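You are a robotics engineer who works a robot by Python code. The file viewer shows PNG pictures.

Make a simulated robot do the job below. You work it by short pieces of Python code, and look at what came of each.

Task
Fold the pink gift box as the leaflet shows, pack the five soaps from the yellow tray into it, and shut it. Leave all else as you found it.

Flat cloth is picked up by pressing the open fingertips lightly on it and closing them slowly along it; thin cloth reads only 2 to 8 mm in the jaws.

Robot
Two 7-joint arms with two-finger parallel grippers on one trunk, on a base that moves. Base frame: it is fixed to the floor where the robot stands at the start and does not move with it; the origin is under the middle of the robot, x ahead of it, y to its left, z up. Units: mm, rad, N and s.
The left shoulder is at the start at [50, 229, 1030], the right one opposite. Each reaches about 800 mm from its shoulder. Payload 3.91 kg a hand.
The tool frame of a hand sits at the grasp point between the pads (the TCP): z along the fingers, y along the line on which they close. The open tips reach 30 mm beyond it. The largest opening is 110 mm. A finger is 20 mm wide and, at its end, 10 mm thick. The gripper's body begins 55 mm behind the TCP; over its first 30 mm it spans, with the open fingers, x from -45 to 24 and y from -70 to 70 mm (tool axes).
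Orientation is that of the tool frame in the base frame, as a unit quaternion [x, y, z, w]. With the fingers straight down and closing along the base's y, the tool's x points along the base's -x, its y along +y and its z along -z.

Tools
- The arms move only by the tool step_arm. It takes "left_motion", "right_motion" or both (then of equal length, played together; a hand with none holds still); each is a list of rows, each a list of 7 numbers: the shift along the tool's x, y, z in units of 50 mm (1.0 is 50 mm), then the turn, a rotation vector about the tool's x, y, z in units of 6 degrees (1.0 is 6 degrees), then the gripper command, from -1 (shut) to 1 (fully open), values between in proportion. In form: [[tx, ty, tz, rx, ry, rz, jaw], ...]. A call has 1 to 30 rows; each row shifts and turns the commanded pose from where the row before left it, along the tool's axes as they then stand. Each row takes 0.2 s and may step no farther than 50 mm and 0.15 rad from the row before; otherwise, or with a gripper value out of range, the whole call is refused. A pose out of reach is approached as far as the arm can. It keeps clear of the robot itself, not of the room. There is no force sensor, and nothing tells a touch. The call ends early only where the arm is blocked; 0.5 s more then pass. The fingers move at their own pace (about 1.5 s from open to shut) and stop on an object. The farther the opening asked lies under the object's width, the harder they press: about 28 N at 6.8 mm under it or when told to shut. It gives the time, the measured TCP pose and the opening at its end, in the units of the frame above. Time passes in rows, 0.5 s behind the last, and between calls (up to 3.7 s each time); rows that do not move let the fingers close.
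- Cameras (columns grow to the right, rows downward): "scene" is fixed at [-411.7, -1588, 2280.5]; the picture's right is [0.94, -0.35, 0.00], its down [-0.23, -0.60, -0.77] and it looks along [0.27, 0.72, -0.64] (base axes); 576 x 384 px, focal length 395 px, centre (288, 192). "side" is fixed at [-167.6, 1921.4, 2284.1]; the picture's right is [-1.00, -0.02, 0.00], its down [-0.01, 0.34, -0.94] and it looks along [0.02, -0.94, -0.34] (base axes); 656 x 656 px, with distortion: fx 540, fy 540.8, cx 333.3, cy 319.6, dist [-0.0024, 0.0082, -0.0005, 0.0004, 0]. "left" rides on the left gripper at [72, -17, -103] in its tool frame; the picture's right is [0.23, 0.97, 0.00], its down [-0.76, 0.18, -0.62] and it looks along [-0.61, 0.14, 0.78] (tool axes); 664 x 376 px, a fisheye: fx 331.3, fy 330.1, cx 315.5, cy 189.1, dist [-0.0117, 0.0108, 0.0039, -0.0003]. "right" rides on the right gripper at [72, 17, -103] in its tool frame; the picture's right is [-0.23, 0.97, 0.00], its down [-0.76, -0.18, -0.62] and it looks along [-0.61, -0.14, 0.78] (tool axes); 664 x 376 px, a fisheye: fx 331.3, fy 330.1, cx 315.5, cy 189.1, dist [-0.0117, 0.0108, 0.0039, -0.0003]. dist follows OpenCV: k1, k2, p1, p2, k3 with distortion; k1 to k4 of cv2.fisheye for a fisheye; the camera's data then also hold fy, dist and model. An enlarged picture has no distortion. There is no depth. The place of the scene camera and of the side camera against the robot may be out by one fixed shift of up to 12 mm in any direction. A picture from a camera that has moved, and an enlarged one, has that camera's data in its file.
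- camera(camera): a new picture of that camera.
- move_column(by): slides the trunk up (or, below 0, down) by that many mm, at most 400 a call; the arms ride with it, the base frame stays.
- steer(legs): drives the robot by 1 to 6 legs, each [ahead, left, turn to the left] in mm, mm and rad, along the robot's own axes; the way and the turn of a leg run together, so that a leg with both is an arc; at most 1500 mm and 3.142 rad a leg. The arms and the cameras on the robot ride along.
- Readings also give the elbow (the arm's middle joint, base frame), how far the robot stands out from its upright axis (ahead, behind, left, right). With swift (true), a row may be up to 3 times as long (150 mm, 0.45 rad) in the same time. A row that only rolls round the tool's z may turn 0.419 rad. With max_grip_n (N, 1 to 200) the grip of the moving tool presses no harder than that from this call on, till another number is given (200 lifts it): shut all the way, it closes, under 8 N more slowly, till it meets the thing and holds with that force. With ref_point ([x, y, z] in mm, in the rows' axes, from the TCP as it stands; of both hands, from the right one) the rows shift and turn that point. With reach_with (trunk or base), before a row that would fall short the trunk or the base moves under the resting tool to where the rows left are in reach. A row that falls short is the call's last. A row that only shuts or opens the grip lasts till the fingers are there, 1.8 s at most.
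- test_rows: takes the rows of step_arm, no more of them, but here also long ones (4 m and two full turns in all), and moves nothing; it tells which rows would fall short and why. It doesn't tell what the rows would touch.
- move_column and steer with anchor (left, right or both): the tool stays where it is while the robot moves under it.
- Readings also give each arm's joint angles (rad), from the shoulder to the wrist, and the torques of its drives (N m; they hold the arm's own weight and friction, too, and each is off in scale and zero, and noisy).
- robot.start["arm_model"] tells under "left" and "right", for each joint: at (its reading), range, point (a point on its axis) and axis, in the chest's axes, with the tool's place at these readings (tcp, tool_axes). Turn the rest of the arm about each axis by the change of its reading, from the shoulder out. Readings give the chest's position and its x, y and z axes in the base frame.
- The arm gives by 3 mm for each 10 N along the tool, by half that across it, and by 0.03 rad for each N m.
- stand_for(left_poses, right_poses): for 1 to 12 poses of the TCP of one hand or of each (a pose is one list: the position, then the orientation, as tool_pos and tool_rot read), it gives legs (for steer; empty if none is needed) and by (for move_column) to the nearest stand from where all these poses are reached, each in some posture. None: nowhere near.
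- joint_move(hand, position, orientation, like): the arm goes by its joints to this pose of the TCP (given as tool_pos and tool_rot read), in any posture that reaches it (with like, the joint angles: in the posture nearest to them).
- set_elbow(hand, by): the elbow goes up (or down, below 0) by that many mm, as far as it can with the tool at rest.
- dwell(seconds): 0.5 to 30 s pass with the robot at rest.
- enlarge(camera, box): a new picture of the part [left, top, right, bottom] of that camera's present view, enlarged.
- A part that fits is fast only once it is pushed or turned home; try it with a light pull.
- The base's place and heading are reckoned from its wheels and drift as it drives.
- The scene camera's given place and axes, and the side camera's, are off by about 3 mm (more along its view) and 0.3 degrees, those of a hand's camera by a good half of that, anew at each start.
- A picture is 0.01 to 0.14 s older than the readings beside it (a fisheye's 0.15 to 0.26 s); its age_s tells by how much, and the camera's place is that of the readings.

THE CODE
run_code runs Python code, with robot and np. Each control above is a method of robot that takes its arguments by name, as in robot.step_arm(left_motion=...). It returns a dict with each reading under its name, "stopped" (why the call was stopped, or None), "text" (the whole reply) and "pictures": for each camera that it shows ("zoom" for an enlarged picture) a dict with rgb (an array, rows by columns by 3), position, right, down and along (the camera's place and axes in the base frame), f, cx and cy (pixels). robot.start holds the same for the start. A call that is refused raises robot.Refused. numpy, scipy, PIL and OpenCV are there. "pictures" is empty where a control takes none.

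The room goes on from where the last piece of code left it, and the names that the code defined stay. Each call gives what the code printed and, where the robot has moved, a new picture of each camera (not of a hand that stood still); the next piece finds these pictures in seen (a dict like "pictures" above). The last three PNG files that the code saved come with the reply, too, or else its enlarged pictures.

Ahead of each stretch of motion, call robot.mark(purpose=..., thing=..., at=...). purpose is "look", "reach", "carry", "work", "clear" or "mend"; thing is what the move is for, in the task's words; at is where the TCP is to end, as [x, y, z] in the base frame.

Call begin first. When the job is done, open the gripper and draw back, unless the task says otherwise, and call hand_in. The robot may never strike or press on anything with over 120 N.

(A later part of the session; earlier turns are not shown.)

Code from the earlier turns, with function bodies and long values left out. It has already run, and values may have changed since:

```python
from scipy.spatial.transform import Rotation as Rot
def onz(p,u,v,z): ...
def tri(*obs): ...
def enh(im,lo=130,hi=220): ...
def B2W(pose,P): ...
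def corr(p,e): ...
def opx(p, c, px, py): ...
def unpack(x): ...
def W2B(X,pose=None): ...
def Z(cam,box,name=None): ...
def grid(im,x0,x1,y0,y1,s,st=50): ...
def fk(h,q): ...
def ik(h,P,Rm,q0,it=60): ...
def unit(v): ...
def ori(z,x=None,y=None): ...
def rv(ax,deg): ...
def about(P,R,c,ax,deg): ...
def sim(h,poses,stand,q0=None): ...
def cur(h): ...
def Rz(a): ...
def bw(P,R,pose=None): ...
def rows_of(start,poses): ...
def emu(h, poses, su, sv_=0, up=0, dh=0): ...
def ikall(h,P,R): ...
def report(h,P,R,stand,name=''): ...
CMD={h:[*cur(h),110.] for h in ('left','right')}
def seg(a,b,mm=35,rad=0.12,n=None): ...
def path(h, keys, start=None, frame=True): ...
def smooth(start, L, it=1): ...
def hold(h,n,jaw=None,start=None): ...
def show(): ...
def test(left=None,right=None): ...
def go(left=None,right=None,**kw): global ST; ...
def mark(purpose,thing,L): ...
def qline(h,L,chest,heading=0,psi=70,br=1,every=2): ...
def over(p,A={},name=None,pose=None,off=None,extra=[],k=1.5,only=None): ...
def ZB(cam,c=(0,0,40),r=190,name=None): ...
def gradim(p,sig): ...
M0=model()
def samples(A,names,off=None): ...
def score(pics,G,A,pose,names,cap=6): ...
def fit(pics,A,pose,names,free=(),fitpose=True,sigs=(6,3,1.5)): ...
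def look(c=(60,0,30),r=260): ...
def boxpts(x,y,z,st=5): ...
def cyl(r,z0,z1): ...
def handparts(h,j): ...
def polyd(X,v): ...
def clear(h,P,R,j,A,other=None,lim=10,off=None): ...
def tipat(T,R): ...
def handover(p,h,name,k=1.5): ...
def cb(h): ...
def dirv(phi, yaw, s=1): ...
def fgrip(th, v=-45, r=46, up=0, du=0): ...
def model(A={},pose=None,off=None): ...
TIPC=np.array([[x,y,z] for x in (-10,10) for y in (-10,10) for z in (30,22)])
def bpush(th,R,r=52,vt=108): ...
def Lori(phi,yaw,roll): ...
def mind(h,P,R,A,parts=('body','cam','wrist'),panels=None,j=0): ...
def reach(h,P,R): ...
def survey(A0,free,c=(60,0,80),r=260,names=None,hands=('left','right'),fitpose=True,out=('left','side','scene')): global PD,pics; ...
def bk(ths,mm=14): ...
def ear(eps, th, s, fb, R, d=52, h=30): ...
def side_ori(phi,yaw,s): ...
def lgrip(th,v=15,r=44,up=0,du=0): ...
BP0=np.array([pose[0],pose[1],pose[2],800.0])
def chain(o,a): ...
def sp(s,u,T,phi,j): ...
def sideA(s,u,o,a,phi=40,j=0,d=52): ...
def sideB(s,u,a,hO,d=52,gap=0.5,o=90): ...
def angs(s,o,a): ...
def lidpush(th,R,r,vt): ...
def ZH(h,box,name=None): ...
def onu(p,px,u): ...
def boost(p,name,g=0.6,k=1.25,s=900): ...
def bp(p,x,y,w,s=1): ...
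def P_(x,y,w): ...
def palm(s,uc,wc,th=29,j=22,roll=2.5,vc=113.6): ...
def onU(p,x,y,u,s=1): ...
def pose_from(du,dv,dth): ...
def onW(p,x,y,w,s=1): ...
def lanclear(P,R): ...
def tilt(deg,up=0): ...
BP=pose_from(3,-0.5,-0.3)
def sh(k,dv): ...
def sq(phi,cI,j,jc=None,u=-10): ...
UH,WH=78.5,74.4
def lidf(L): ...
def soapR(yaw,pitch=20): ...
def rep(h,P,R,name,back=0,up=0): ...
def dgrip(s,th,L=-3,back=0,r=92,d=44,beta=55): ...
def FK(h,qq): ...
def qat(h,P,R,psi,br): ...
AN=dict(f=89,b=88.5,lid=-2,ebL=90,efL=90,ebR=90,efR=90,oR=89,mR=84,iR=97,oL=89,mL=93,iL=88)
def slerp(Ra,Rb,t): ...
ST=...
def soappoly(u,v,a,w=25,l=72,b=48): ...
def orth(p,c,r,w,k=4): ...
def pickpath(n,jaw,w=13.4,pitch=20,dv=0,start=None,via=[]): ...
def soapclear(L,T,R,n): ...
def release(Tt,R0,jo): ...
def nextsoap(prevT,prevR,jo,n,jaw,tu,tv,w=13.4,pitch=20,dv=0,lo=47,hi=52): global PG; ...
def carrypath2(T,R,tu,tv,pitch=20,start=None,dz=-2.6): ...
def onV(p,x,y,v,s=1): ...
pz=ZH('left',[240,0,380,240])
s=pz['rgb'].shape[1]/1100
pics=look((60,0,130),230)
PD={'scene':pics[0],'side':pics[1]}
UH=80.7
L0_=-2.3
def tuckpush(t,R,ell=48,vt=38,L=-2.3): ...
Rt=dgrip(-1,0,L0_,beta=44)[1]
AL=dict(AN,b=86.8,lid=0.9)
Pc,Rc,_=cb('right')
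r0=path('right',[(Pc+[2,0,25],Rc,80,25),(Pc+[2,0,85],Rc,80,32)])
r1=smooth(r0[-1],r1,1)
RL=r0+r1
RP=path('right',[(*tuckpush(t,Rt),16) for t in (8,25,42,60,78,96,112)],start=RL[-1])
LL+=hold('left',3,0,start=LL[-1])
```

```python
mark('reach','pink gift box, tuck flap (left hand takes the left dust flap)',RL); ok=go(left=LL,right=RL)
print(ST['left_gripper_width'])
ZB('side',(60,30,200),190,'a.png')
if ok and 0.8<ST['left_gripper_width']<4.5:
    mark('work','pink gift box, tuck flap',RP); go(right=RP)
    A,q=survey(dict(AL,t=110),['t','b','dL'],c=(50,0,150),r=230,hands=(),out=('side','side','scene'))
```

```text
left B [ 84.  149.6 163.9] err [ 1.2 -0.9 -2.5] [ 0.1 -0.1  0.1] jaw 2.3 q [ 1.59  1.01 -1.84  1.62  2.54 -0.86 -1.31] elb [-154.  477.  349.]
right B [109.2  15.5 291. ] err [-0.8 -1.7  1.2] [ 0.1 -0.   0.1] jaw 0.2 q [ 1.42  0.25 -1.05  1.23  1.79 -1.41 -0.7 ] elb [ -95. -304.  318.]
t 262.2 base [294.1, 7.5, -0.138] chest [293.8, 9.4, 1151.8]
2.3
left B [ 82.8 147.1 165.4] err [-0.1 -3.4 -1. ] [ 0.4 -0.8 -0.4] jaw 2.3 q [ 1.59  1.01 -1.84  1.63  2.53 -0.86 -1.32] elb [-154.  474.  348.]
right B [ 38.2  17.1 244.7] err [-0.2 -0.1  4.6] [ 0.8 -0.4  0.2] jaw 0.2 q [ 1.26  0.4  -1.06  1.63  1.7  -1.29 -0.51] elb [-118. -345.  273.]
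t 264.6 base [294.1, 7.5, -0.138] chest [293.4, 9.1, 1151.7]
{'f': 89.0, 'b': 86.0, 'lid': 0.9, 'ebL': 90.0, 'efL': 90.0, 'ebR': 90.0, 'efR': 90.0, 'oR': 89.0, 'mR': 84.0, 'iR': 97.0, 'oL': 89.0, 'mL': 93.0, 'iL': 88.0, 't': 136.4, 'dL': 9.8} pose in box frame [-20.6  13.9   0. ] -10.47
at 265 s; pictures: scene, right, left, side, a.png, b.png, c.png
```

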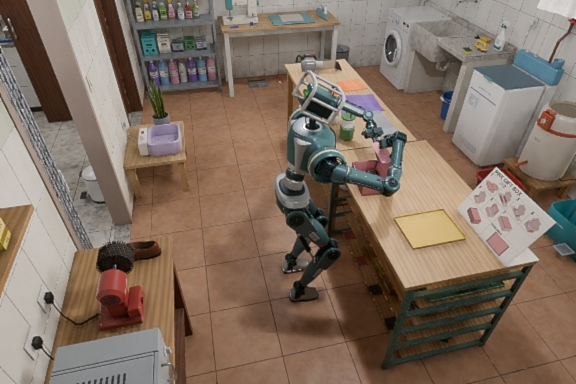

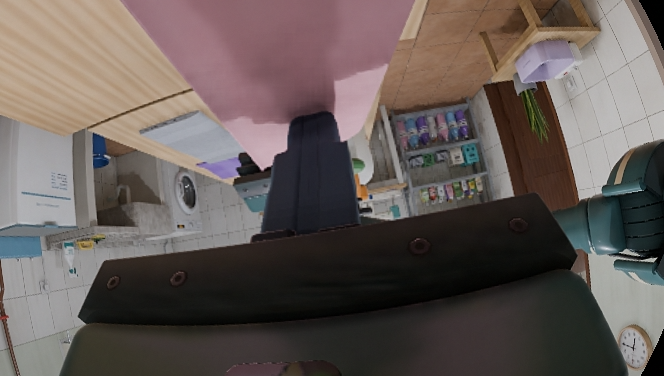

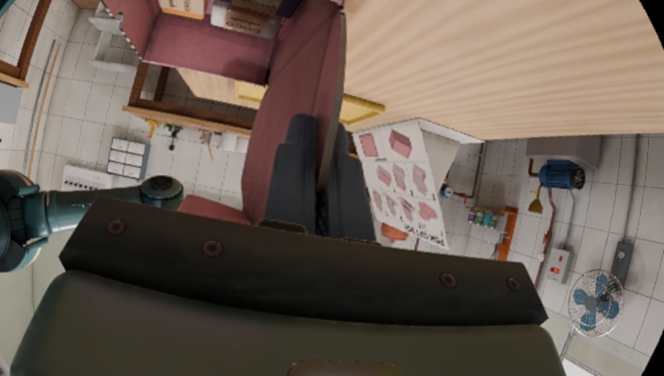

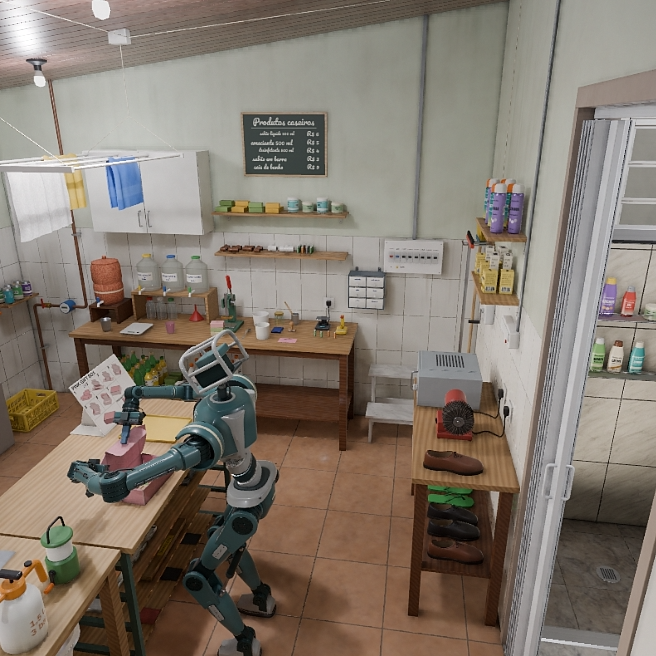

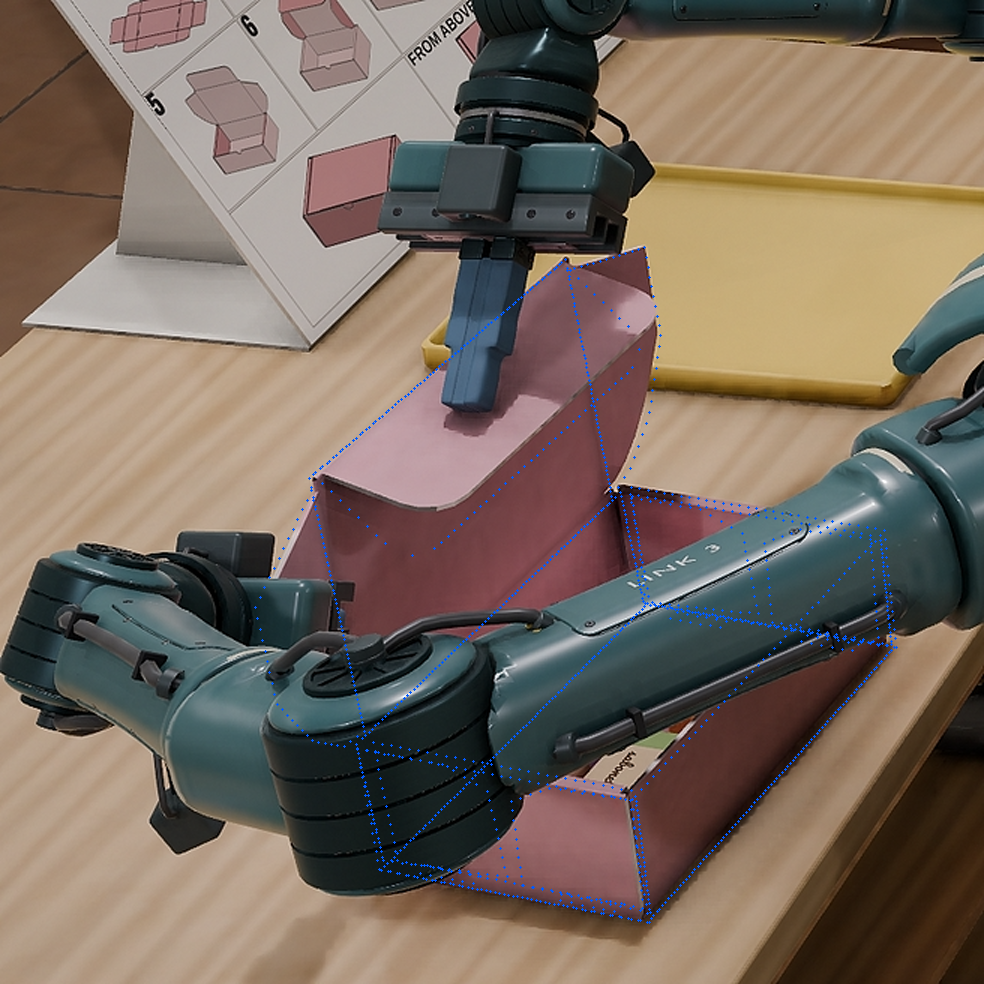

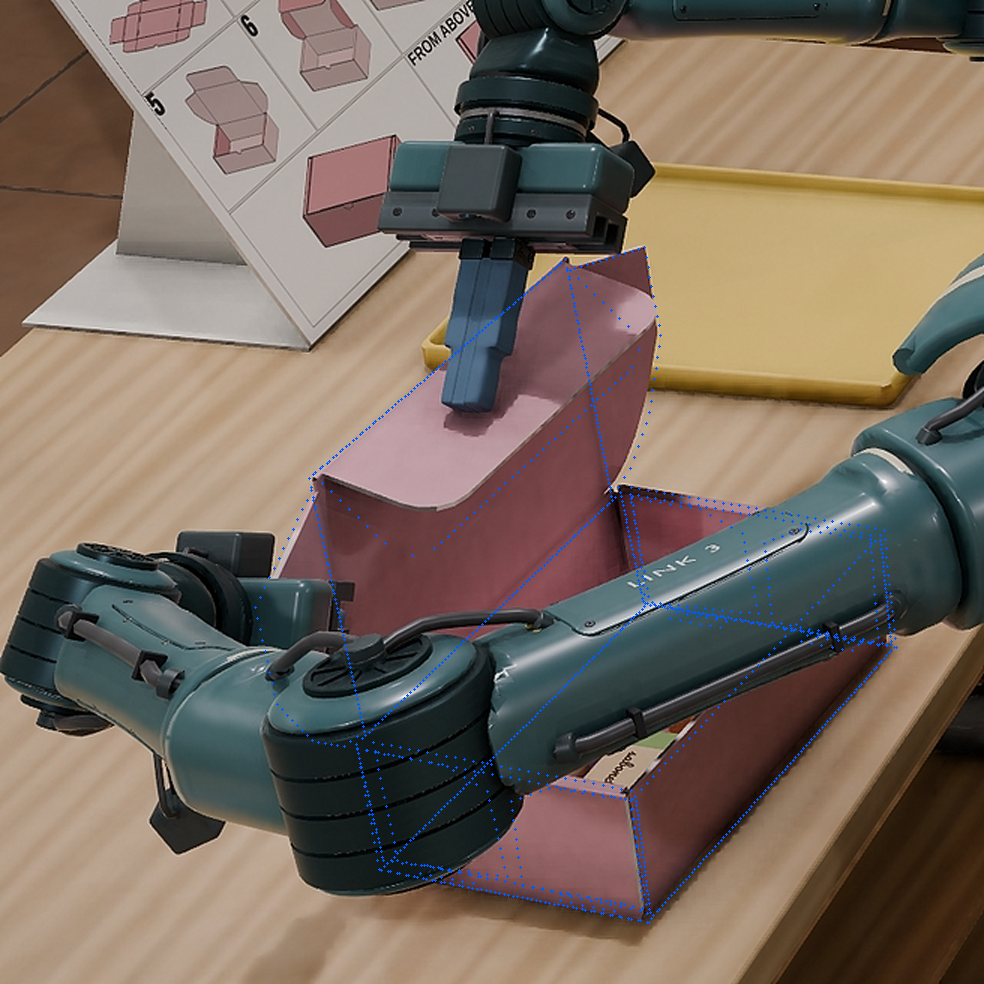

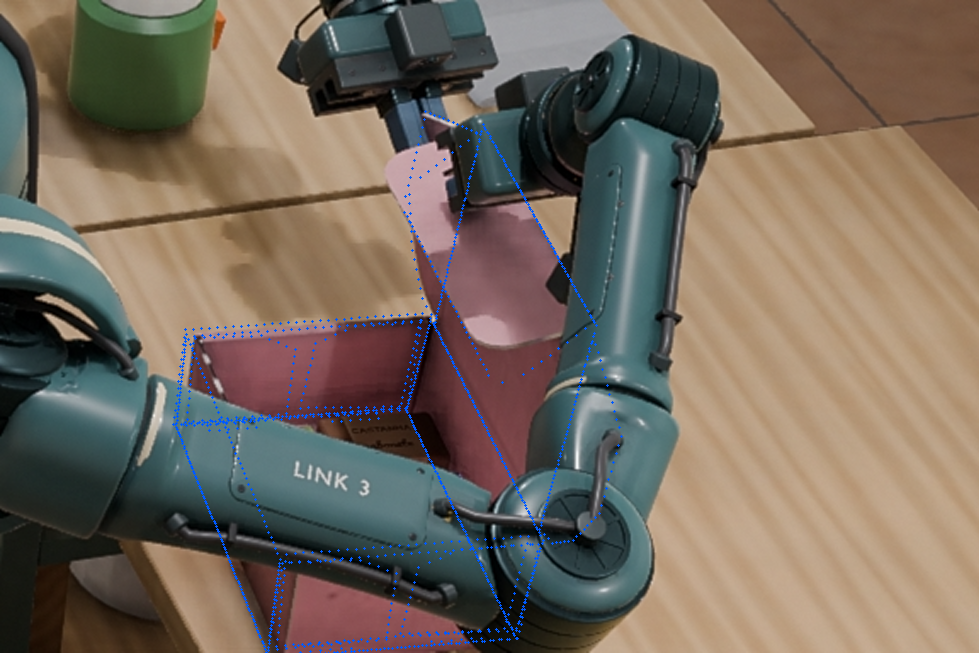

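```python
for h in ('left','right'): PD[h]=robot.camera(camera=h)['pictures'][h]
A1,q1=fit(pics+[PD['left']],dict(AL,t=106,dL=11),q,list(M0),free=['t','b','dL','lid','dR'],sigs=(3,1.5))
over(PD['left'],A1,'a.png',pose=q1,k=1.7); over(PD['side'],A1,'b.png',pose=q1,k=1.5); over(PD['right'],A1,'c.png',pose=q1,k=1.7)
x,y,hd=ST['robot x, y, heading']
print('corners from robot',[(Rz(-hd)@(B2W(q1,[a,b,0])[0]-[x,y,0]))[:2].round() for a,b in ((-78,-119),(-78,119),(0,0))])
```

```text
{'f': 89.0, 'b': 85.0, 'lid': 3.3, 'ebL': 90.0, 'efL': 90.0, 'ebR': 90.0, 'efR': 90.0, 'oR': 89.0, 'mR': 84.0, 'iR': 97.0, 'oL': 89.0, 'mL': 93.0, 'iL': 88.0, 't': 104.8, 'dL': 9.9, 'dR': -1.5} pose in box frame [-19.6  13.1   0. ] -10.37
corners from robot [array([313., -77.]), array([337., 160.]), array([402.,  34.])]
at 265 s; pictures: a.png, b.png, c.png
```

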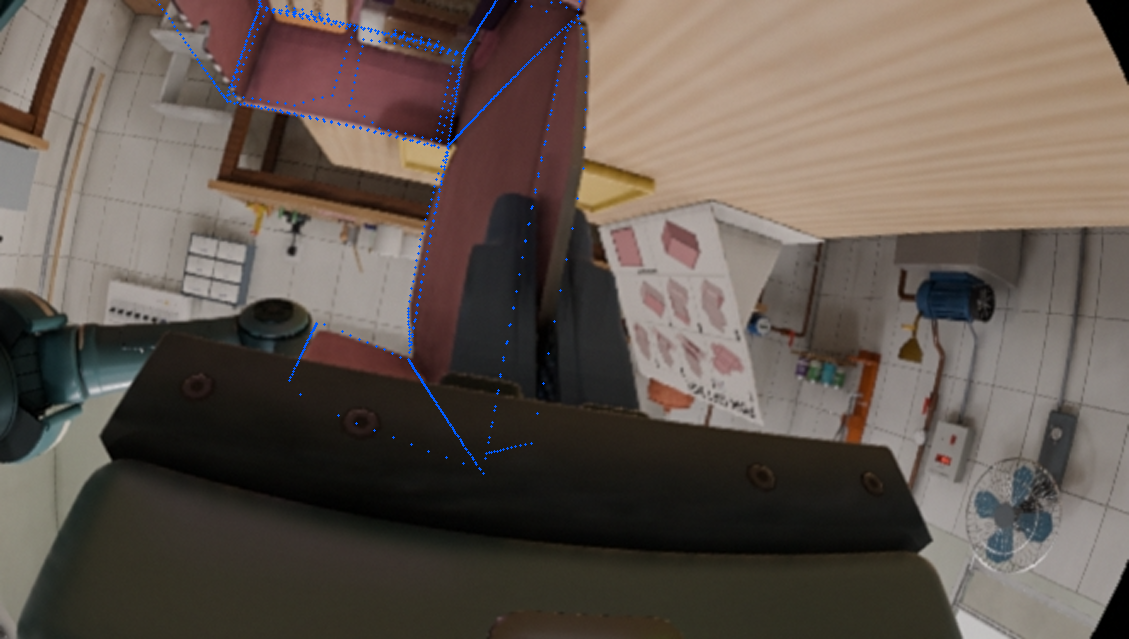

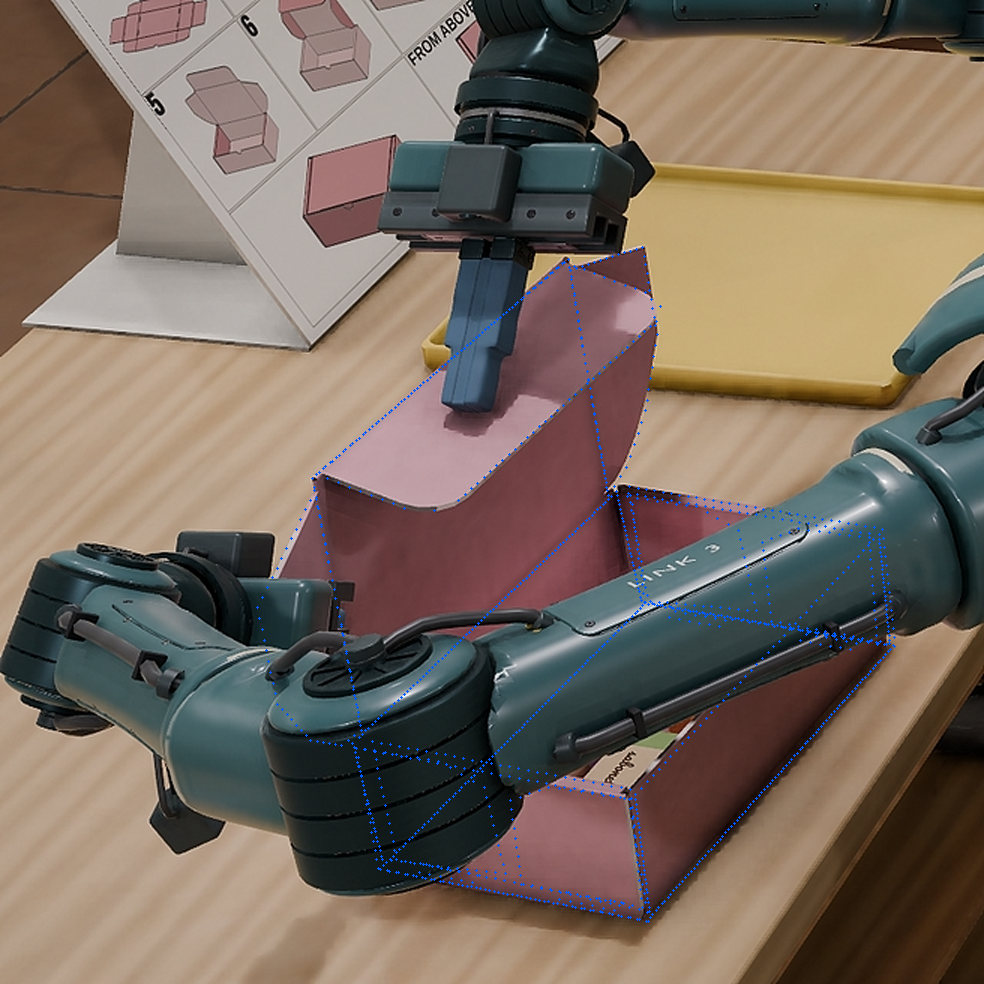

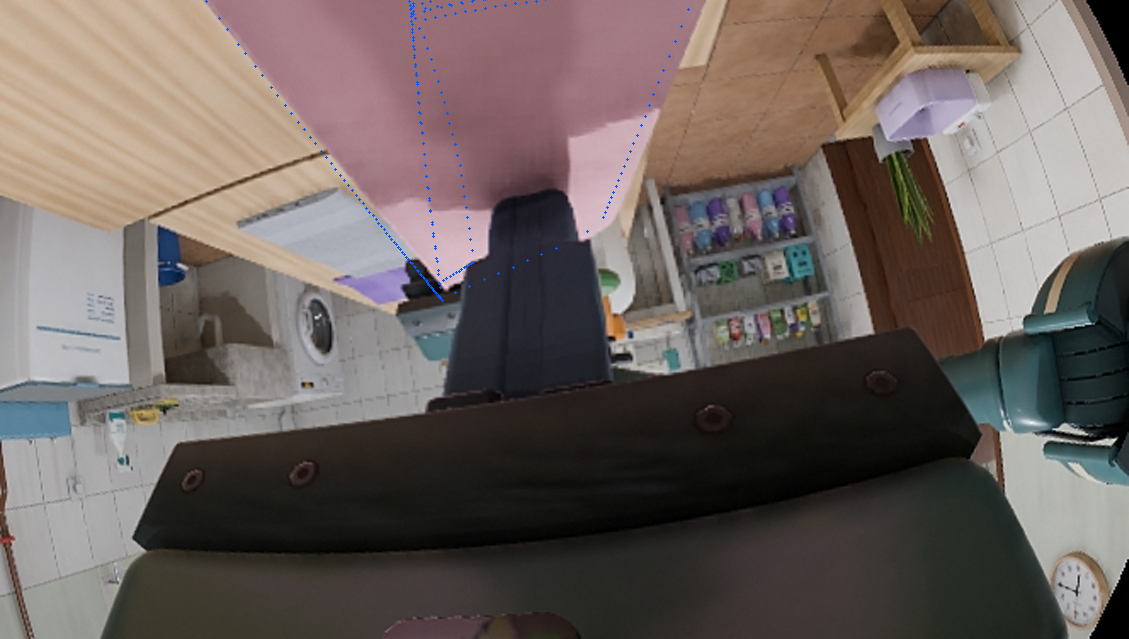

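```python
BP=np.array(q1); AL=dict(A1); UH=81.5; L0_=-1.7
Pc,Rc,_=cb('right'); print(Pc.round(1))
Pg,Rg=dgrip(-1,0,L0_,75)
r0=path('right',[(Pc+[0,-3,22],Rc,0,12),(Pc+[2,-12,52],Rc,0,18)])
r1=path('right',[([70,-90,305],slerp(Rc,Rg,0.4),15,42),([82,-190,280],slerp(Rc,Rg,0.8),36,42),(Pg+[0,-4,20],Rg,44,32),(Pg,Rg,44,20)],start=r0[-1]); r1=smooth(r0[-1],r1,1); RL=r0+r1
for P,R,j in RL:
    Pb,Rb=W2B(P)[0],Rz(-BP[2])@R; print(Pb.round(),round(j),clear('right',Pb,Rb,j,dict(AL,t=60),lim=15))
if test(right=RL):
    mark('reach','pink gift box, right dust flap',RL); go(right=RL)
A,q=survey(dict(AL,t=62),['t','b','lid','dL','dR'],c=(50,0,150),r=230,hands=('left','right'),out=('right','side','scene'))
```

```text
[ 56.4  14.5 240.1]
[ 56.  13. 251.] 0 f+/t -1, f-/t -1
[ 56.  11. 262.] 0 f+/t -1, f-/t -1
[ 57.   7. 277.] 0 f+/t -1, f-/t 2
[ 58.   2. 292.] 0 f+/t 11
[ 62. -28. 296.] 5 
[ 66. -59. 301.] 10 
[ 70. -91. 302.] 15 
[  74. -123.  297.] 22 
[  78. -157.  288.] 29 
[  81. -185.  276.] 36 
[  84. -203.  255.] 40 
[  85. -212.  233.] 44 
[  86. -214.  219.] 44 
[  86. -212.  209.] 44 
test right 14 / 1 every row is in reach
left B [ 77.2 154.5 164.9] err [ 1.1  0.9 -1.5] [ 0.6 -0.1  0. ] jaw 2.3 q [ 1.6   1.01 -1.84  1.62  2.53 -0.87 -1.31] elb [-216.  430.  348.]
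right B [  84.6 -212.2  209.1] err [-0.9 -0.3 -0.3] [0.  0.2 0. ] jaw 44.6 q [ 0.88  1.   -0.75  1.76  2.02 -1.24 -0.92] elb [-154. -532.  249.]
t 267.9 base [294.1, 7.5, -0.138] chest [294.4, 9.0, 1150.6]
{'f': 89.0, 'b': 85.5, 'lid': 1.2, 'ebL': 90.0, 'efL': 90.0, 'ebR': 90.0, 'efR': 90.0, 'oR': 89.0, 'mR': 84.0, 'iR': 97.0, 'oL': 89.0, 'mL': 93.0, 'iL': 88.0, 't': 53.7, 'dL': 11.3, 'dR': 0.7} pose in box frame [ 3. -1.  0.] 2.23
at 268 s; pictures: scene, right, side, a.png, b.png, c.png
```

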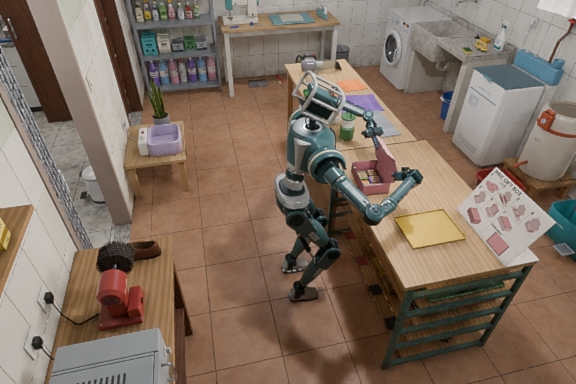

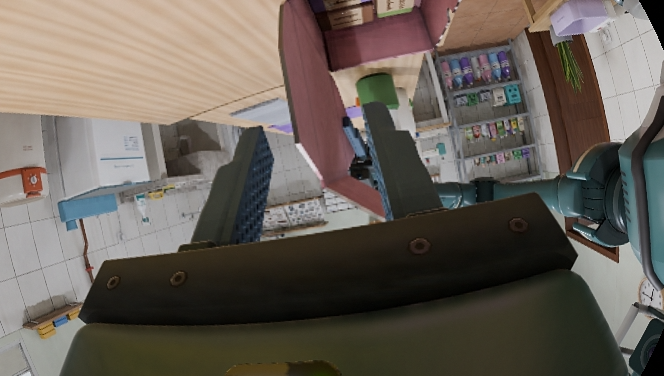

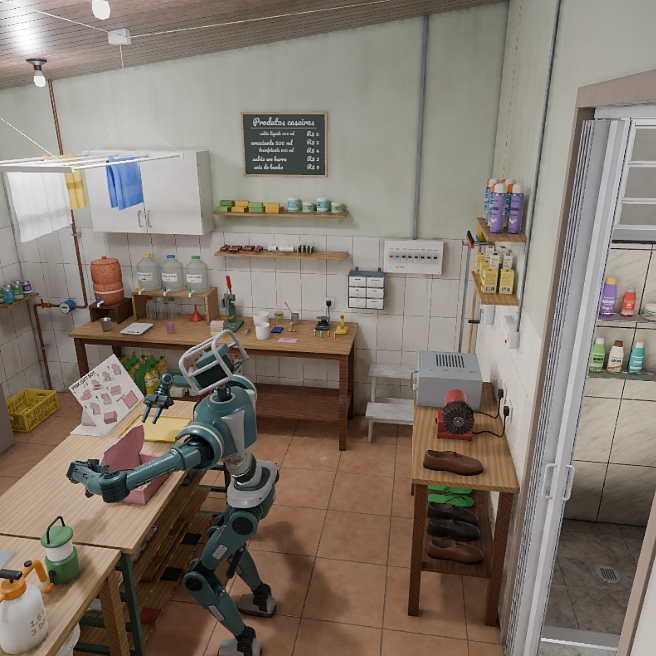

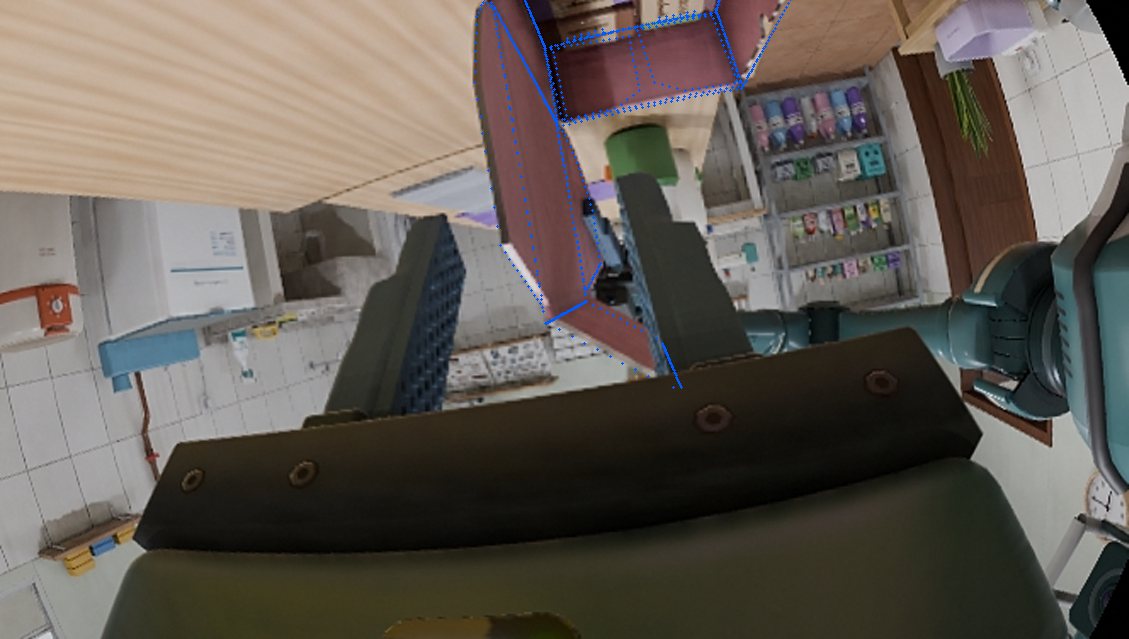

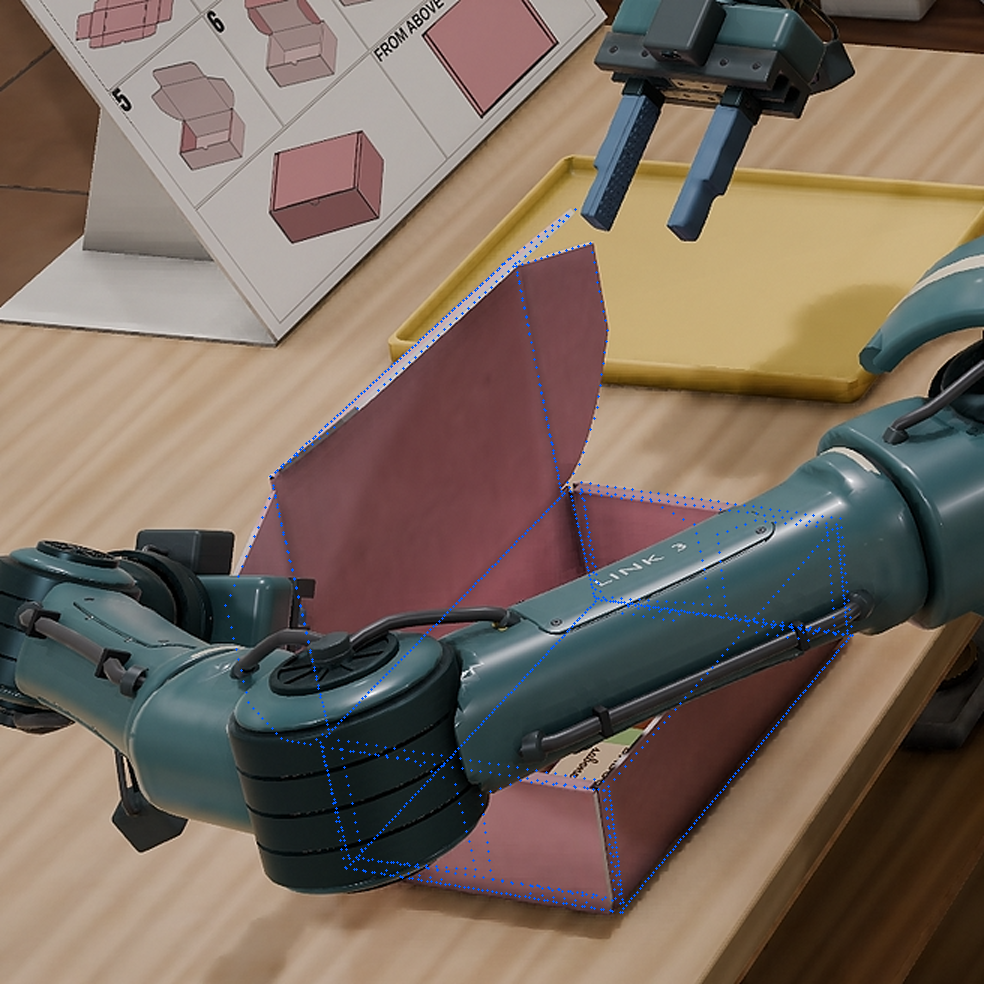

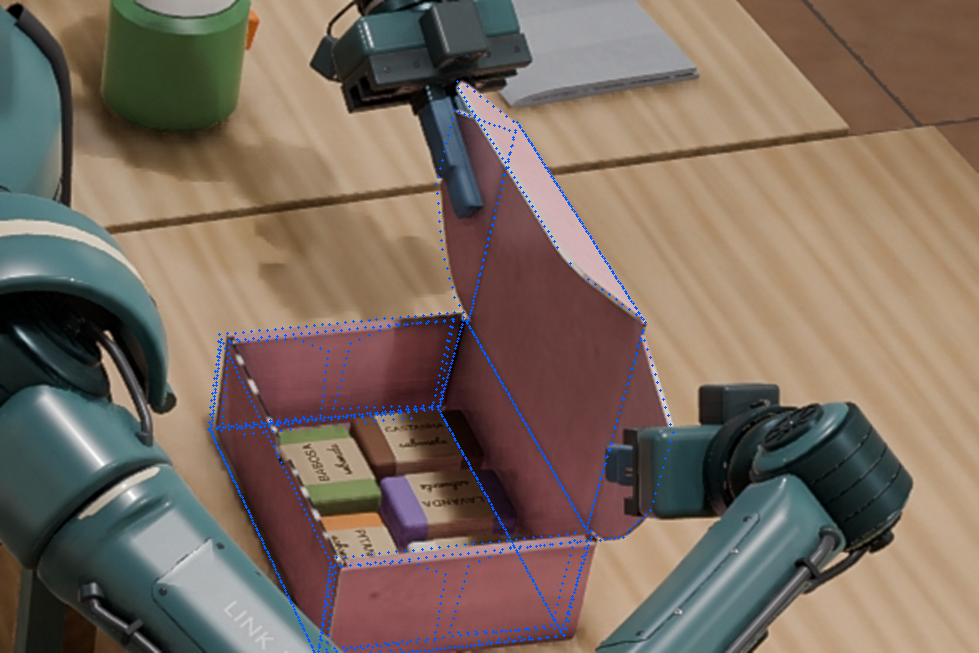

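```python
BP=np.array(q); AL=dict(A); show()
pz=ZH('right',[255,0,365,200]); boost(pz,'a.png',0.8,1.05,1100); s=pz['rgb'].shape[1]/1100
over(pz,AL,'b.png',k=1/s,only=['dR','lid','t','b','oR'])
m=model(AL); print(m['dR'].round(1),m['dL'].round(1),m['lid'].round(1))
P,R=cur('left'); Pb=W2B(P)[0]; Rb=Rz(-BP[2])@R
print('left flap in tool',((m['dL']-Pb)@Rb).round(1))
```

```text
left B [ 80.2 152.4 164.9] err [ 1.1  0.8 -1.5] [ 0.6 -0.1  0. ] jaw 2.3 q [ 1.6   1.01 -1.84  1.62  2.53 -0.87 -1.31] elb [-202.  439.  348.]
right B [  73.3 -214.3  209.1] err [-1.  -0.2 -0.3] [0.  0.2 0. ] jaw 44.6 q [ 0.88  1.   -0.75  1.76  2.02 -1.24 -0.92] elb [-178. -525.  249.]
t 267.9 base [294.1, 7.5, -0.138] chest [294.4, 9.0, 1150.6]
[[  82.4 -106.5   76.6]
 [  82.5 -126.    81.6]
 [  83.4 -150.   102.6]
 [  85.2 -171.   138.6]
 [  88.4 -171.   193.5]
 [  90.6 -106.5  216.4]] [[ 82.4 106.5  76.6]
 [ 78.9 125.6  81.9]
 [ 75.4 149.2 103.1]
 [ 73.4 169.7 139.3]
 [ 76.6 169.7 194.2]
 [ 90.6 106.5 216.4]] [[  82.3 -106.5   74.1]
 [  91.  -106.5  223.4]
 [  91.   106.5  223.4]
 [  82.3  106.5   74.1]]
left flap in tool [[ 45.3  -2.7  88.6]
 [ 52.4  -3.   69.7]
 [ 49.   -3.   38. ]
 [ 31.6  -2.6   0.2]
 [-13.5  -1.5 -31.4]
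 [-69.3   0.2   8.2]]
at 268 s; pictures: a.png, b.png
```

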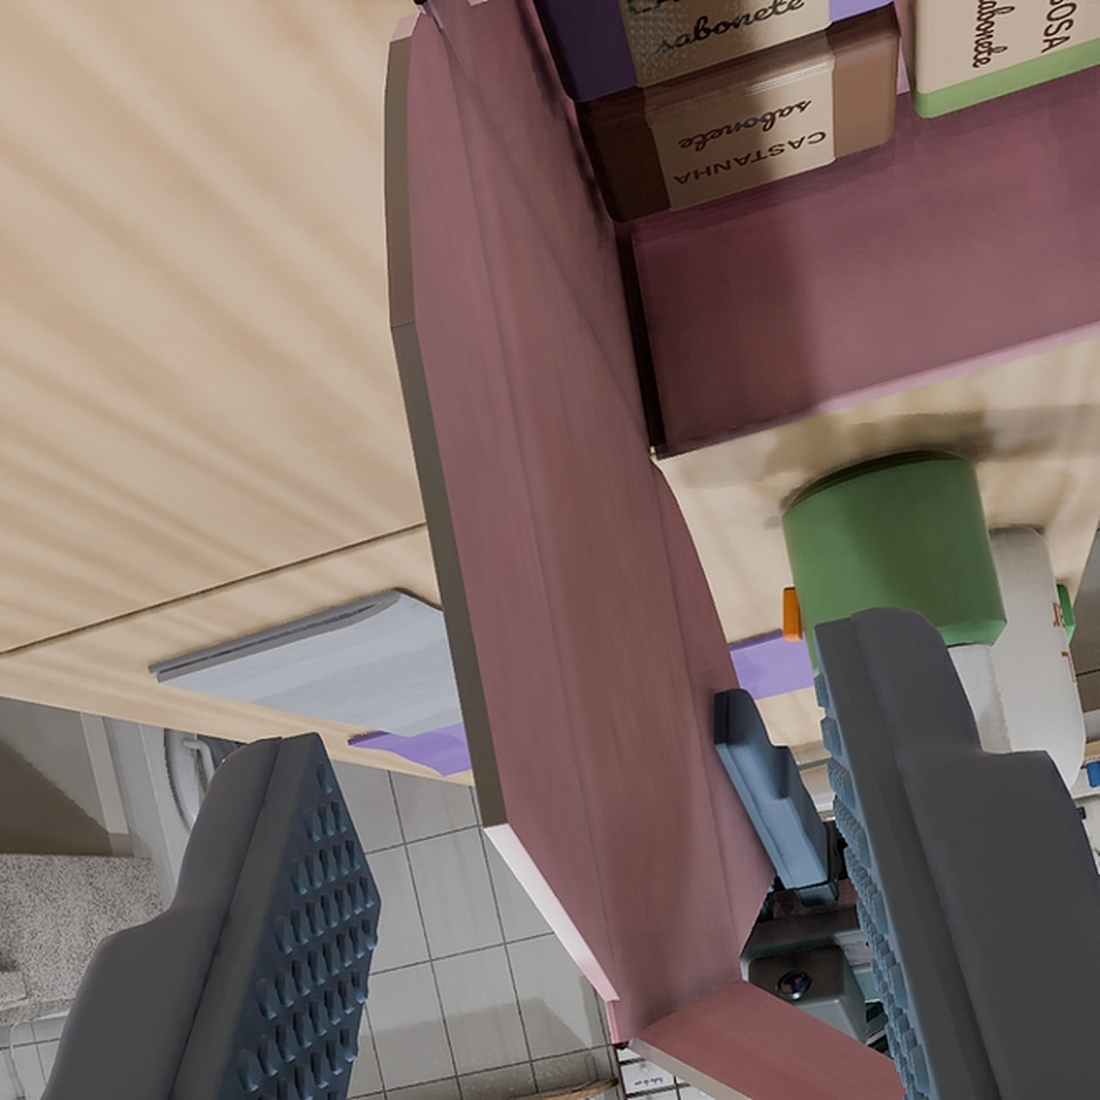

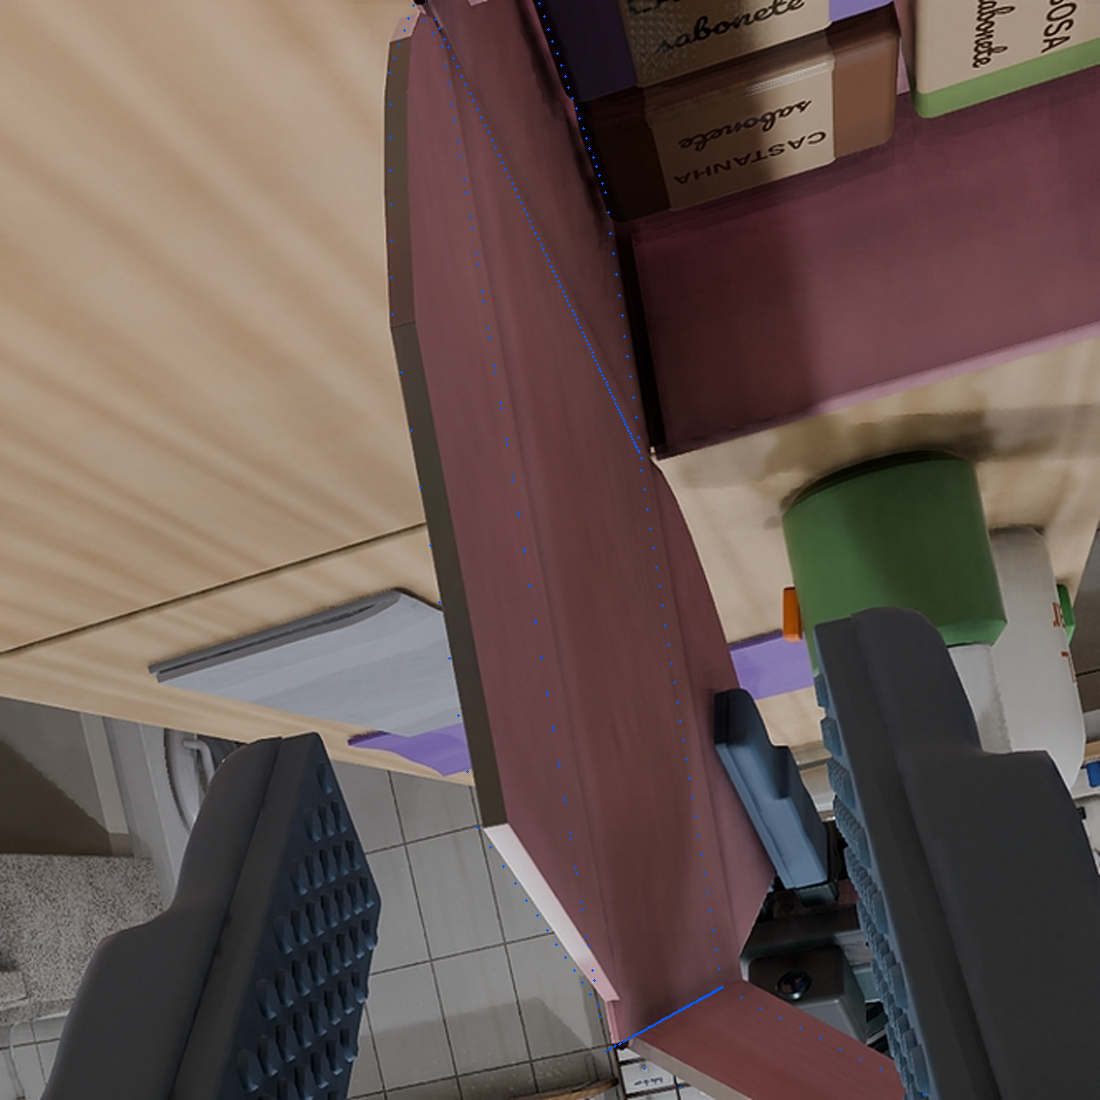

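```python
print([onV(pz,x,y,v,s) for x,y,v in ((495,826,-171),(402,326,-171),(611,1000,-106.5),(421,12,-106.5),(742,980,106.5),(651,455,106.5))])
print(W2B(pz['position'])[0].round(1))
# where the left crease is, from the left hand's own grip
Pg0,Rg0=dgrip(1,0,0); 
P,R=cur('left'); Pb=W2B(P)[0]; Rb=Rz(-BP[2])@R
for r in (0,140):
    Xt=(np.array([UH,106.5,WH+r])-Pg0)@Rg0; print(r,(Pb+Rb@Xt).round(1))
```

```text
[array([  86.4, -171. ,  193.8]), array([  84.4, -171. ,  140.1]), array([  88.5, -106.5,  216.2]), array([  84.4, -106.5,   71.2]), array([ 85.2, 106.5, 222.8]), array([ 79. , 106.5,  76.5])]
[  50.9 -340.8  211.5]
0 [ 84.5 109.5  72.5]
140 [ 89.7 108.9 212.4]
at 268 s; pictures: none, as the robot has not moved
```

```python
UH=82.2; L0_=-2.6
VC={'left':108.8,'right':-105.2}
def dg(h,th,L,back=0,**kw):
    s=1 if h=='left' else -1; P,R=dgrip(s,th,L,back,**kw); return P+[0,VC[h]-s*106.5,0],R
Pl,Rl,_=cb('left'); 
for th in (9,10,11):
    P,R=dg('left',th,L0_); print(th,(Pl-P).round(1),np.degrees(Rot.from_matrix(Rl@R.T).as_rotvec()).round(1))
x,y,hd=ST['robot x, y, heading']; c=np.array([x,y,0])+Rz(hd)@[438,10,0]; BPn=np.array([c[0],c[1],hd,801.0]); BPo=BP.copy()
print(BPn,BPo,np.linalg.norm(BPn[:2]-BP0[:2]))
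def inframe(f,P,R): return B2W(f,P)[0],Rz(f[2])@R
def foldrows(h,th0,n=16,th1=97):
    out=[]
    for i in range(1,n+1):
        t=i/n; f=BPo+(BPn-BPo)*(0.5-0.5*np.cos(np.pi*t)); out.append((*inframe(f,*dg(h,th0+(th1-th0)*t,L0_)),0))
    return out
def closerows(h,L1=36,n=7,th=97):
    return [(*inframe(BPn,*dg(h,th,L0_+(L1-L0_)*i/n)),0) for i in range(1,n+1)]
RG=path('right',[(*dg('right',0.5,L0_,32),32,16),(*dg('right',0.5,L0_),16,12)]); RG+=hold('right',2,0,start=RG[-1])
FL,FR=foldrows('left',10),foldrows('right',0.5); CL,CR=closerows('left'),closerows('right')
WL,WR=[[(*inframe(BPn,*dg(h,89,36,b)),20) for b in (0,22,44,66)] for h in ('left','right')]
test(left=FL+CL+WL); test(right=RG[:-2][::2]+FR+CR+WR)
```

```text
9 [-0.4 -0.7 -0.2] [-0.3 -0.3  1.1]
10 [ 0.3 -0.6 -0.3] [-0.3 -0.3  0.1]
11 [ 1.1 -0.4 -0.3] [-0.4 -0.3 -0.9]
[729.31 -42.85  -0.14 801.  ] [699.86 -15.96  -0.2  801.  ] 45.46830179713115
test left 27 / 1 every row is in reach
test right 30 / 1 every row is in reach
at 268 s; pictures: scene, side
```

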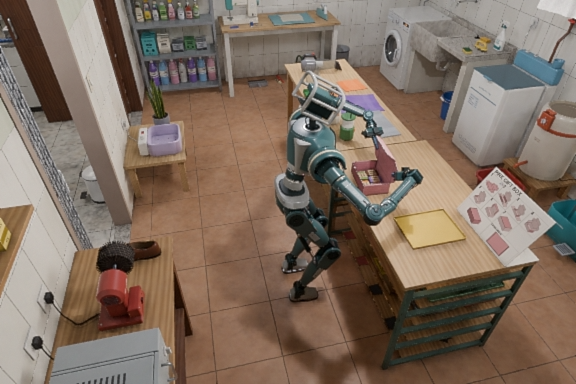

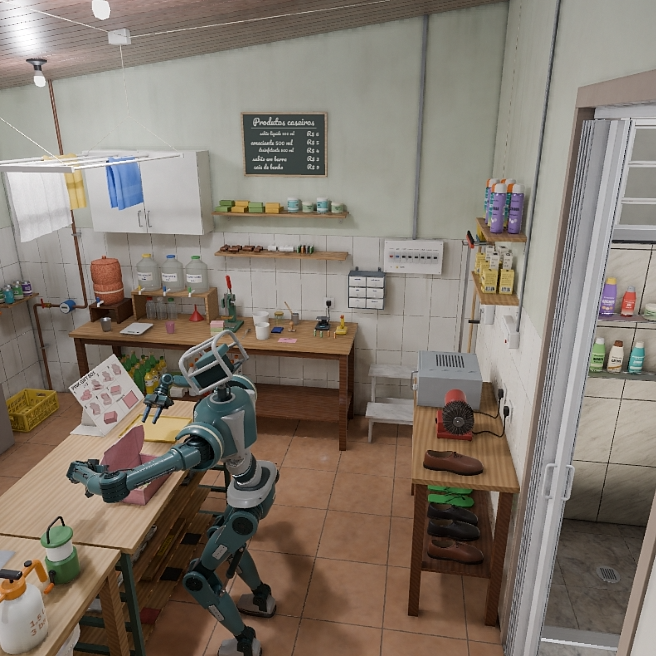

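```python
mark('reach','pink gift box, right dust flap',RG); ok=go(right=RG)
def errs(): return max(np.linalg.norm(cur(h)[0]-CMD[h][0]) for h in ('left','right'))
if ok and 0.8<ST['right_gripper_width']<4.5:
    print(robot.test_rows(left_motion=rows_of(CMD['left'][:2],FL+CL),right_motion=rows_of(CMD['right'][:2],FR+CR))['text'])
    mark('work','pink gift box, both dust flaps',FR); ok=go(left=FL[:8],right=FR[:8]); print(errs())
    if ok and errs()<6:
        ok=go(left=FL[8:],right=FR[8:]); BP=BPn.copy(); show()
        A,q=survey(dict(AL,dL=97,dR=97),['t','b','lid','dL','dR'],c=(30,0,130),r=220,hands=('left','right'),out=('right','side','scene'))
```

```text
left B [ 80.1 152.  164.9] err [ 1.1  0.4 -1.5] [ 0.4  0.  -0.1] jaw 2.3 q [ 1.6   1.01 -1.84  1.62  2.53 -0.87 -1.3 ] elb [-202.  440.  349.]
right B [  85.9 -148.5  165.7] err [-0.1  0.7 -0.6] [ 0.1 -0.1  0.1] jaw 2.5 q [ 0.9   0.83 -0.86  1.7   1.9  -1.16 -0.9 ] elb [-144. -487.  221.]
t 270.4 base [294.1, 7.5, -0.138] chest [294.4, 8.8, 1150.1]
every row is in reach
left B [ 63.2 126.8 167.3] err [-0.7  0.6 -0.6] [ 0.1  0.1 -0.2] jaw 2.3 q [ 1.77  1.08 -2.04  2.18  0.76 -0.5   0.93] elb [-221.  450.  372.]
right B [  73.7 -142.1  168.6] err [-0.8  0.6  0.8] [0.1 0.1 0.1] jaw 2.5 q [ 0.8   0.92 -0.92  2.2   0.84 -0.95  0.49] elb [-172. -508.  219.]
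t 272.6 base [294.1, 7.5, -0.138] chest [294.1, 9.1, 1150.7]
1.2980708265654617
left B [ 71.   86.4 168.4] err [0.5 1.  0.1] [ 0.  -0.2  0.3] jaw 2.3 q [ 1.54  0.6  -1.78  2.17  0.52 -1.58  1.79] elb [-110.  349.  336.]
right B [  82.6 -117.9  169.9] err [-0.5 -0.4  1.6] [ 0.1 -0.2  0. ] jaw 2.5 q [ 0.83  0.42 -1.04  2.15  0.08 -1.82  1.18] elb [-110. -377.  162.]
t 274.5 base [294.1, 7.5, -0.138] chest [294.6, 9.1, 1150.7]
left B [ 43.3 104.4 168.4] err [0.6 1.  0.1] [ 0.  -0.2  0.3] jaw 2.3 q [ 1.54  0.6  -1.78  2.17  0.52 -1.58  1.79] elb [-121.  378.  336.]
right B [  42.3 -100.2  169.9] err [-0.5 -0.4  1.6] [ 0.1 -0.2  0. ] jaw 2.5 q [ 0.83  0.42 -1.04  2.15  0.08 -1.82  1.18] elb [-166. -346.  162.]
t 274.5 base [294.1, 7.5, -0.138] chest [294.6, 9.1, 1150.7]
{'f': 89.0, 'b': 85.8, 'lid': 1.6, 'ebL': 90.0, 'efL': 90.0, 'ebR': 90.0, 'efR': 90.0, 'oR': 89.0, 'mR': 84.0, 'iR': 97.0, 'oL': 89.0, 'mL': 93.0, 'iL': 88.0, 't': 53.3, 'dL': 95.9, 'dR': 97.7} pose in box frame [0.5 0.6 0. ] 0.51
at 275 s; pictures: scene, right, left, side, a.png, b.png, c.png
```

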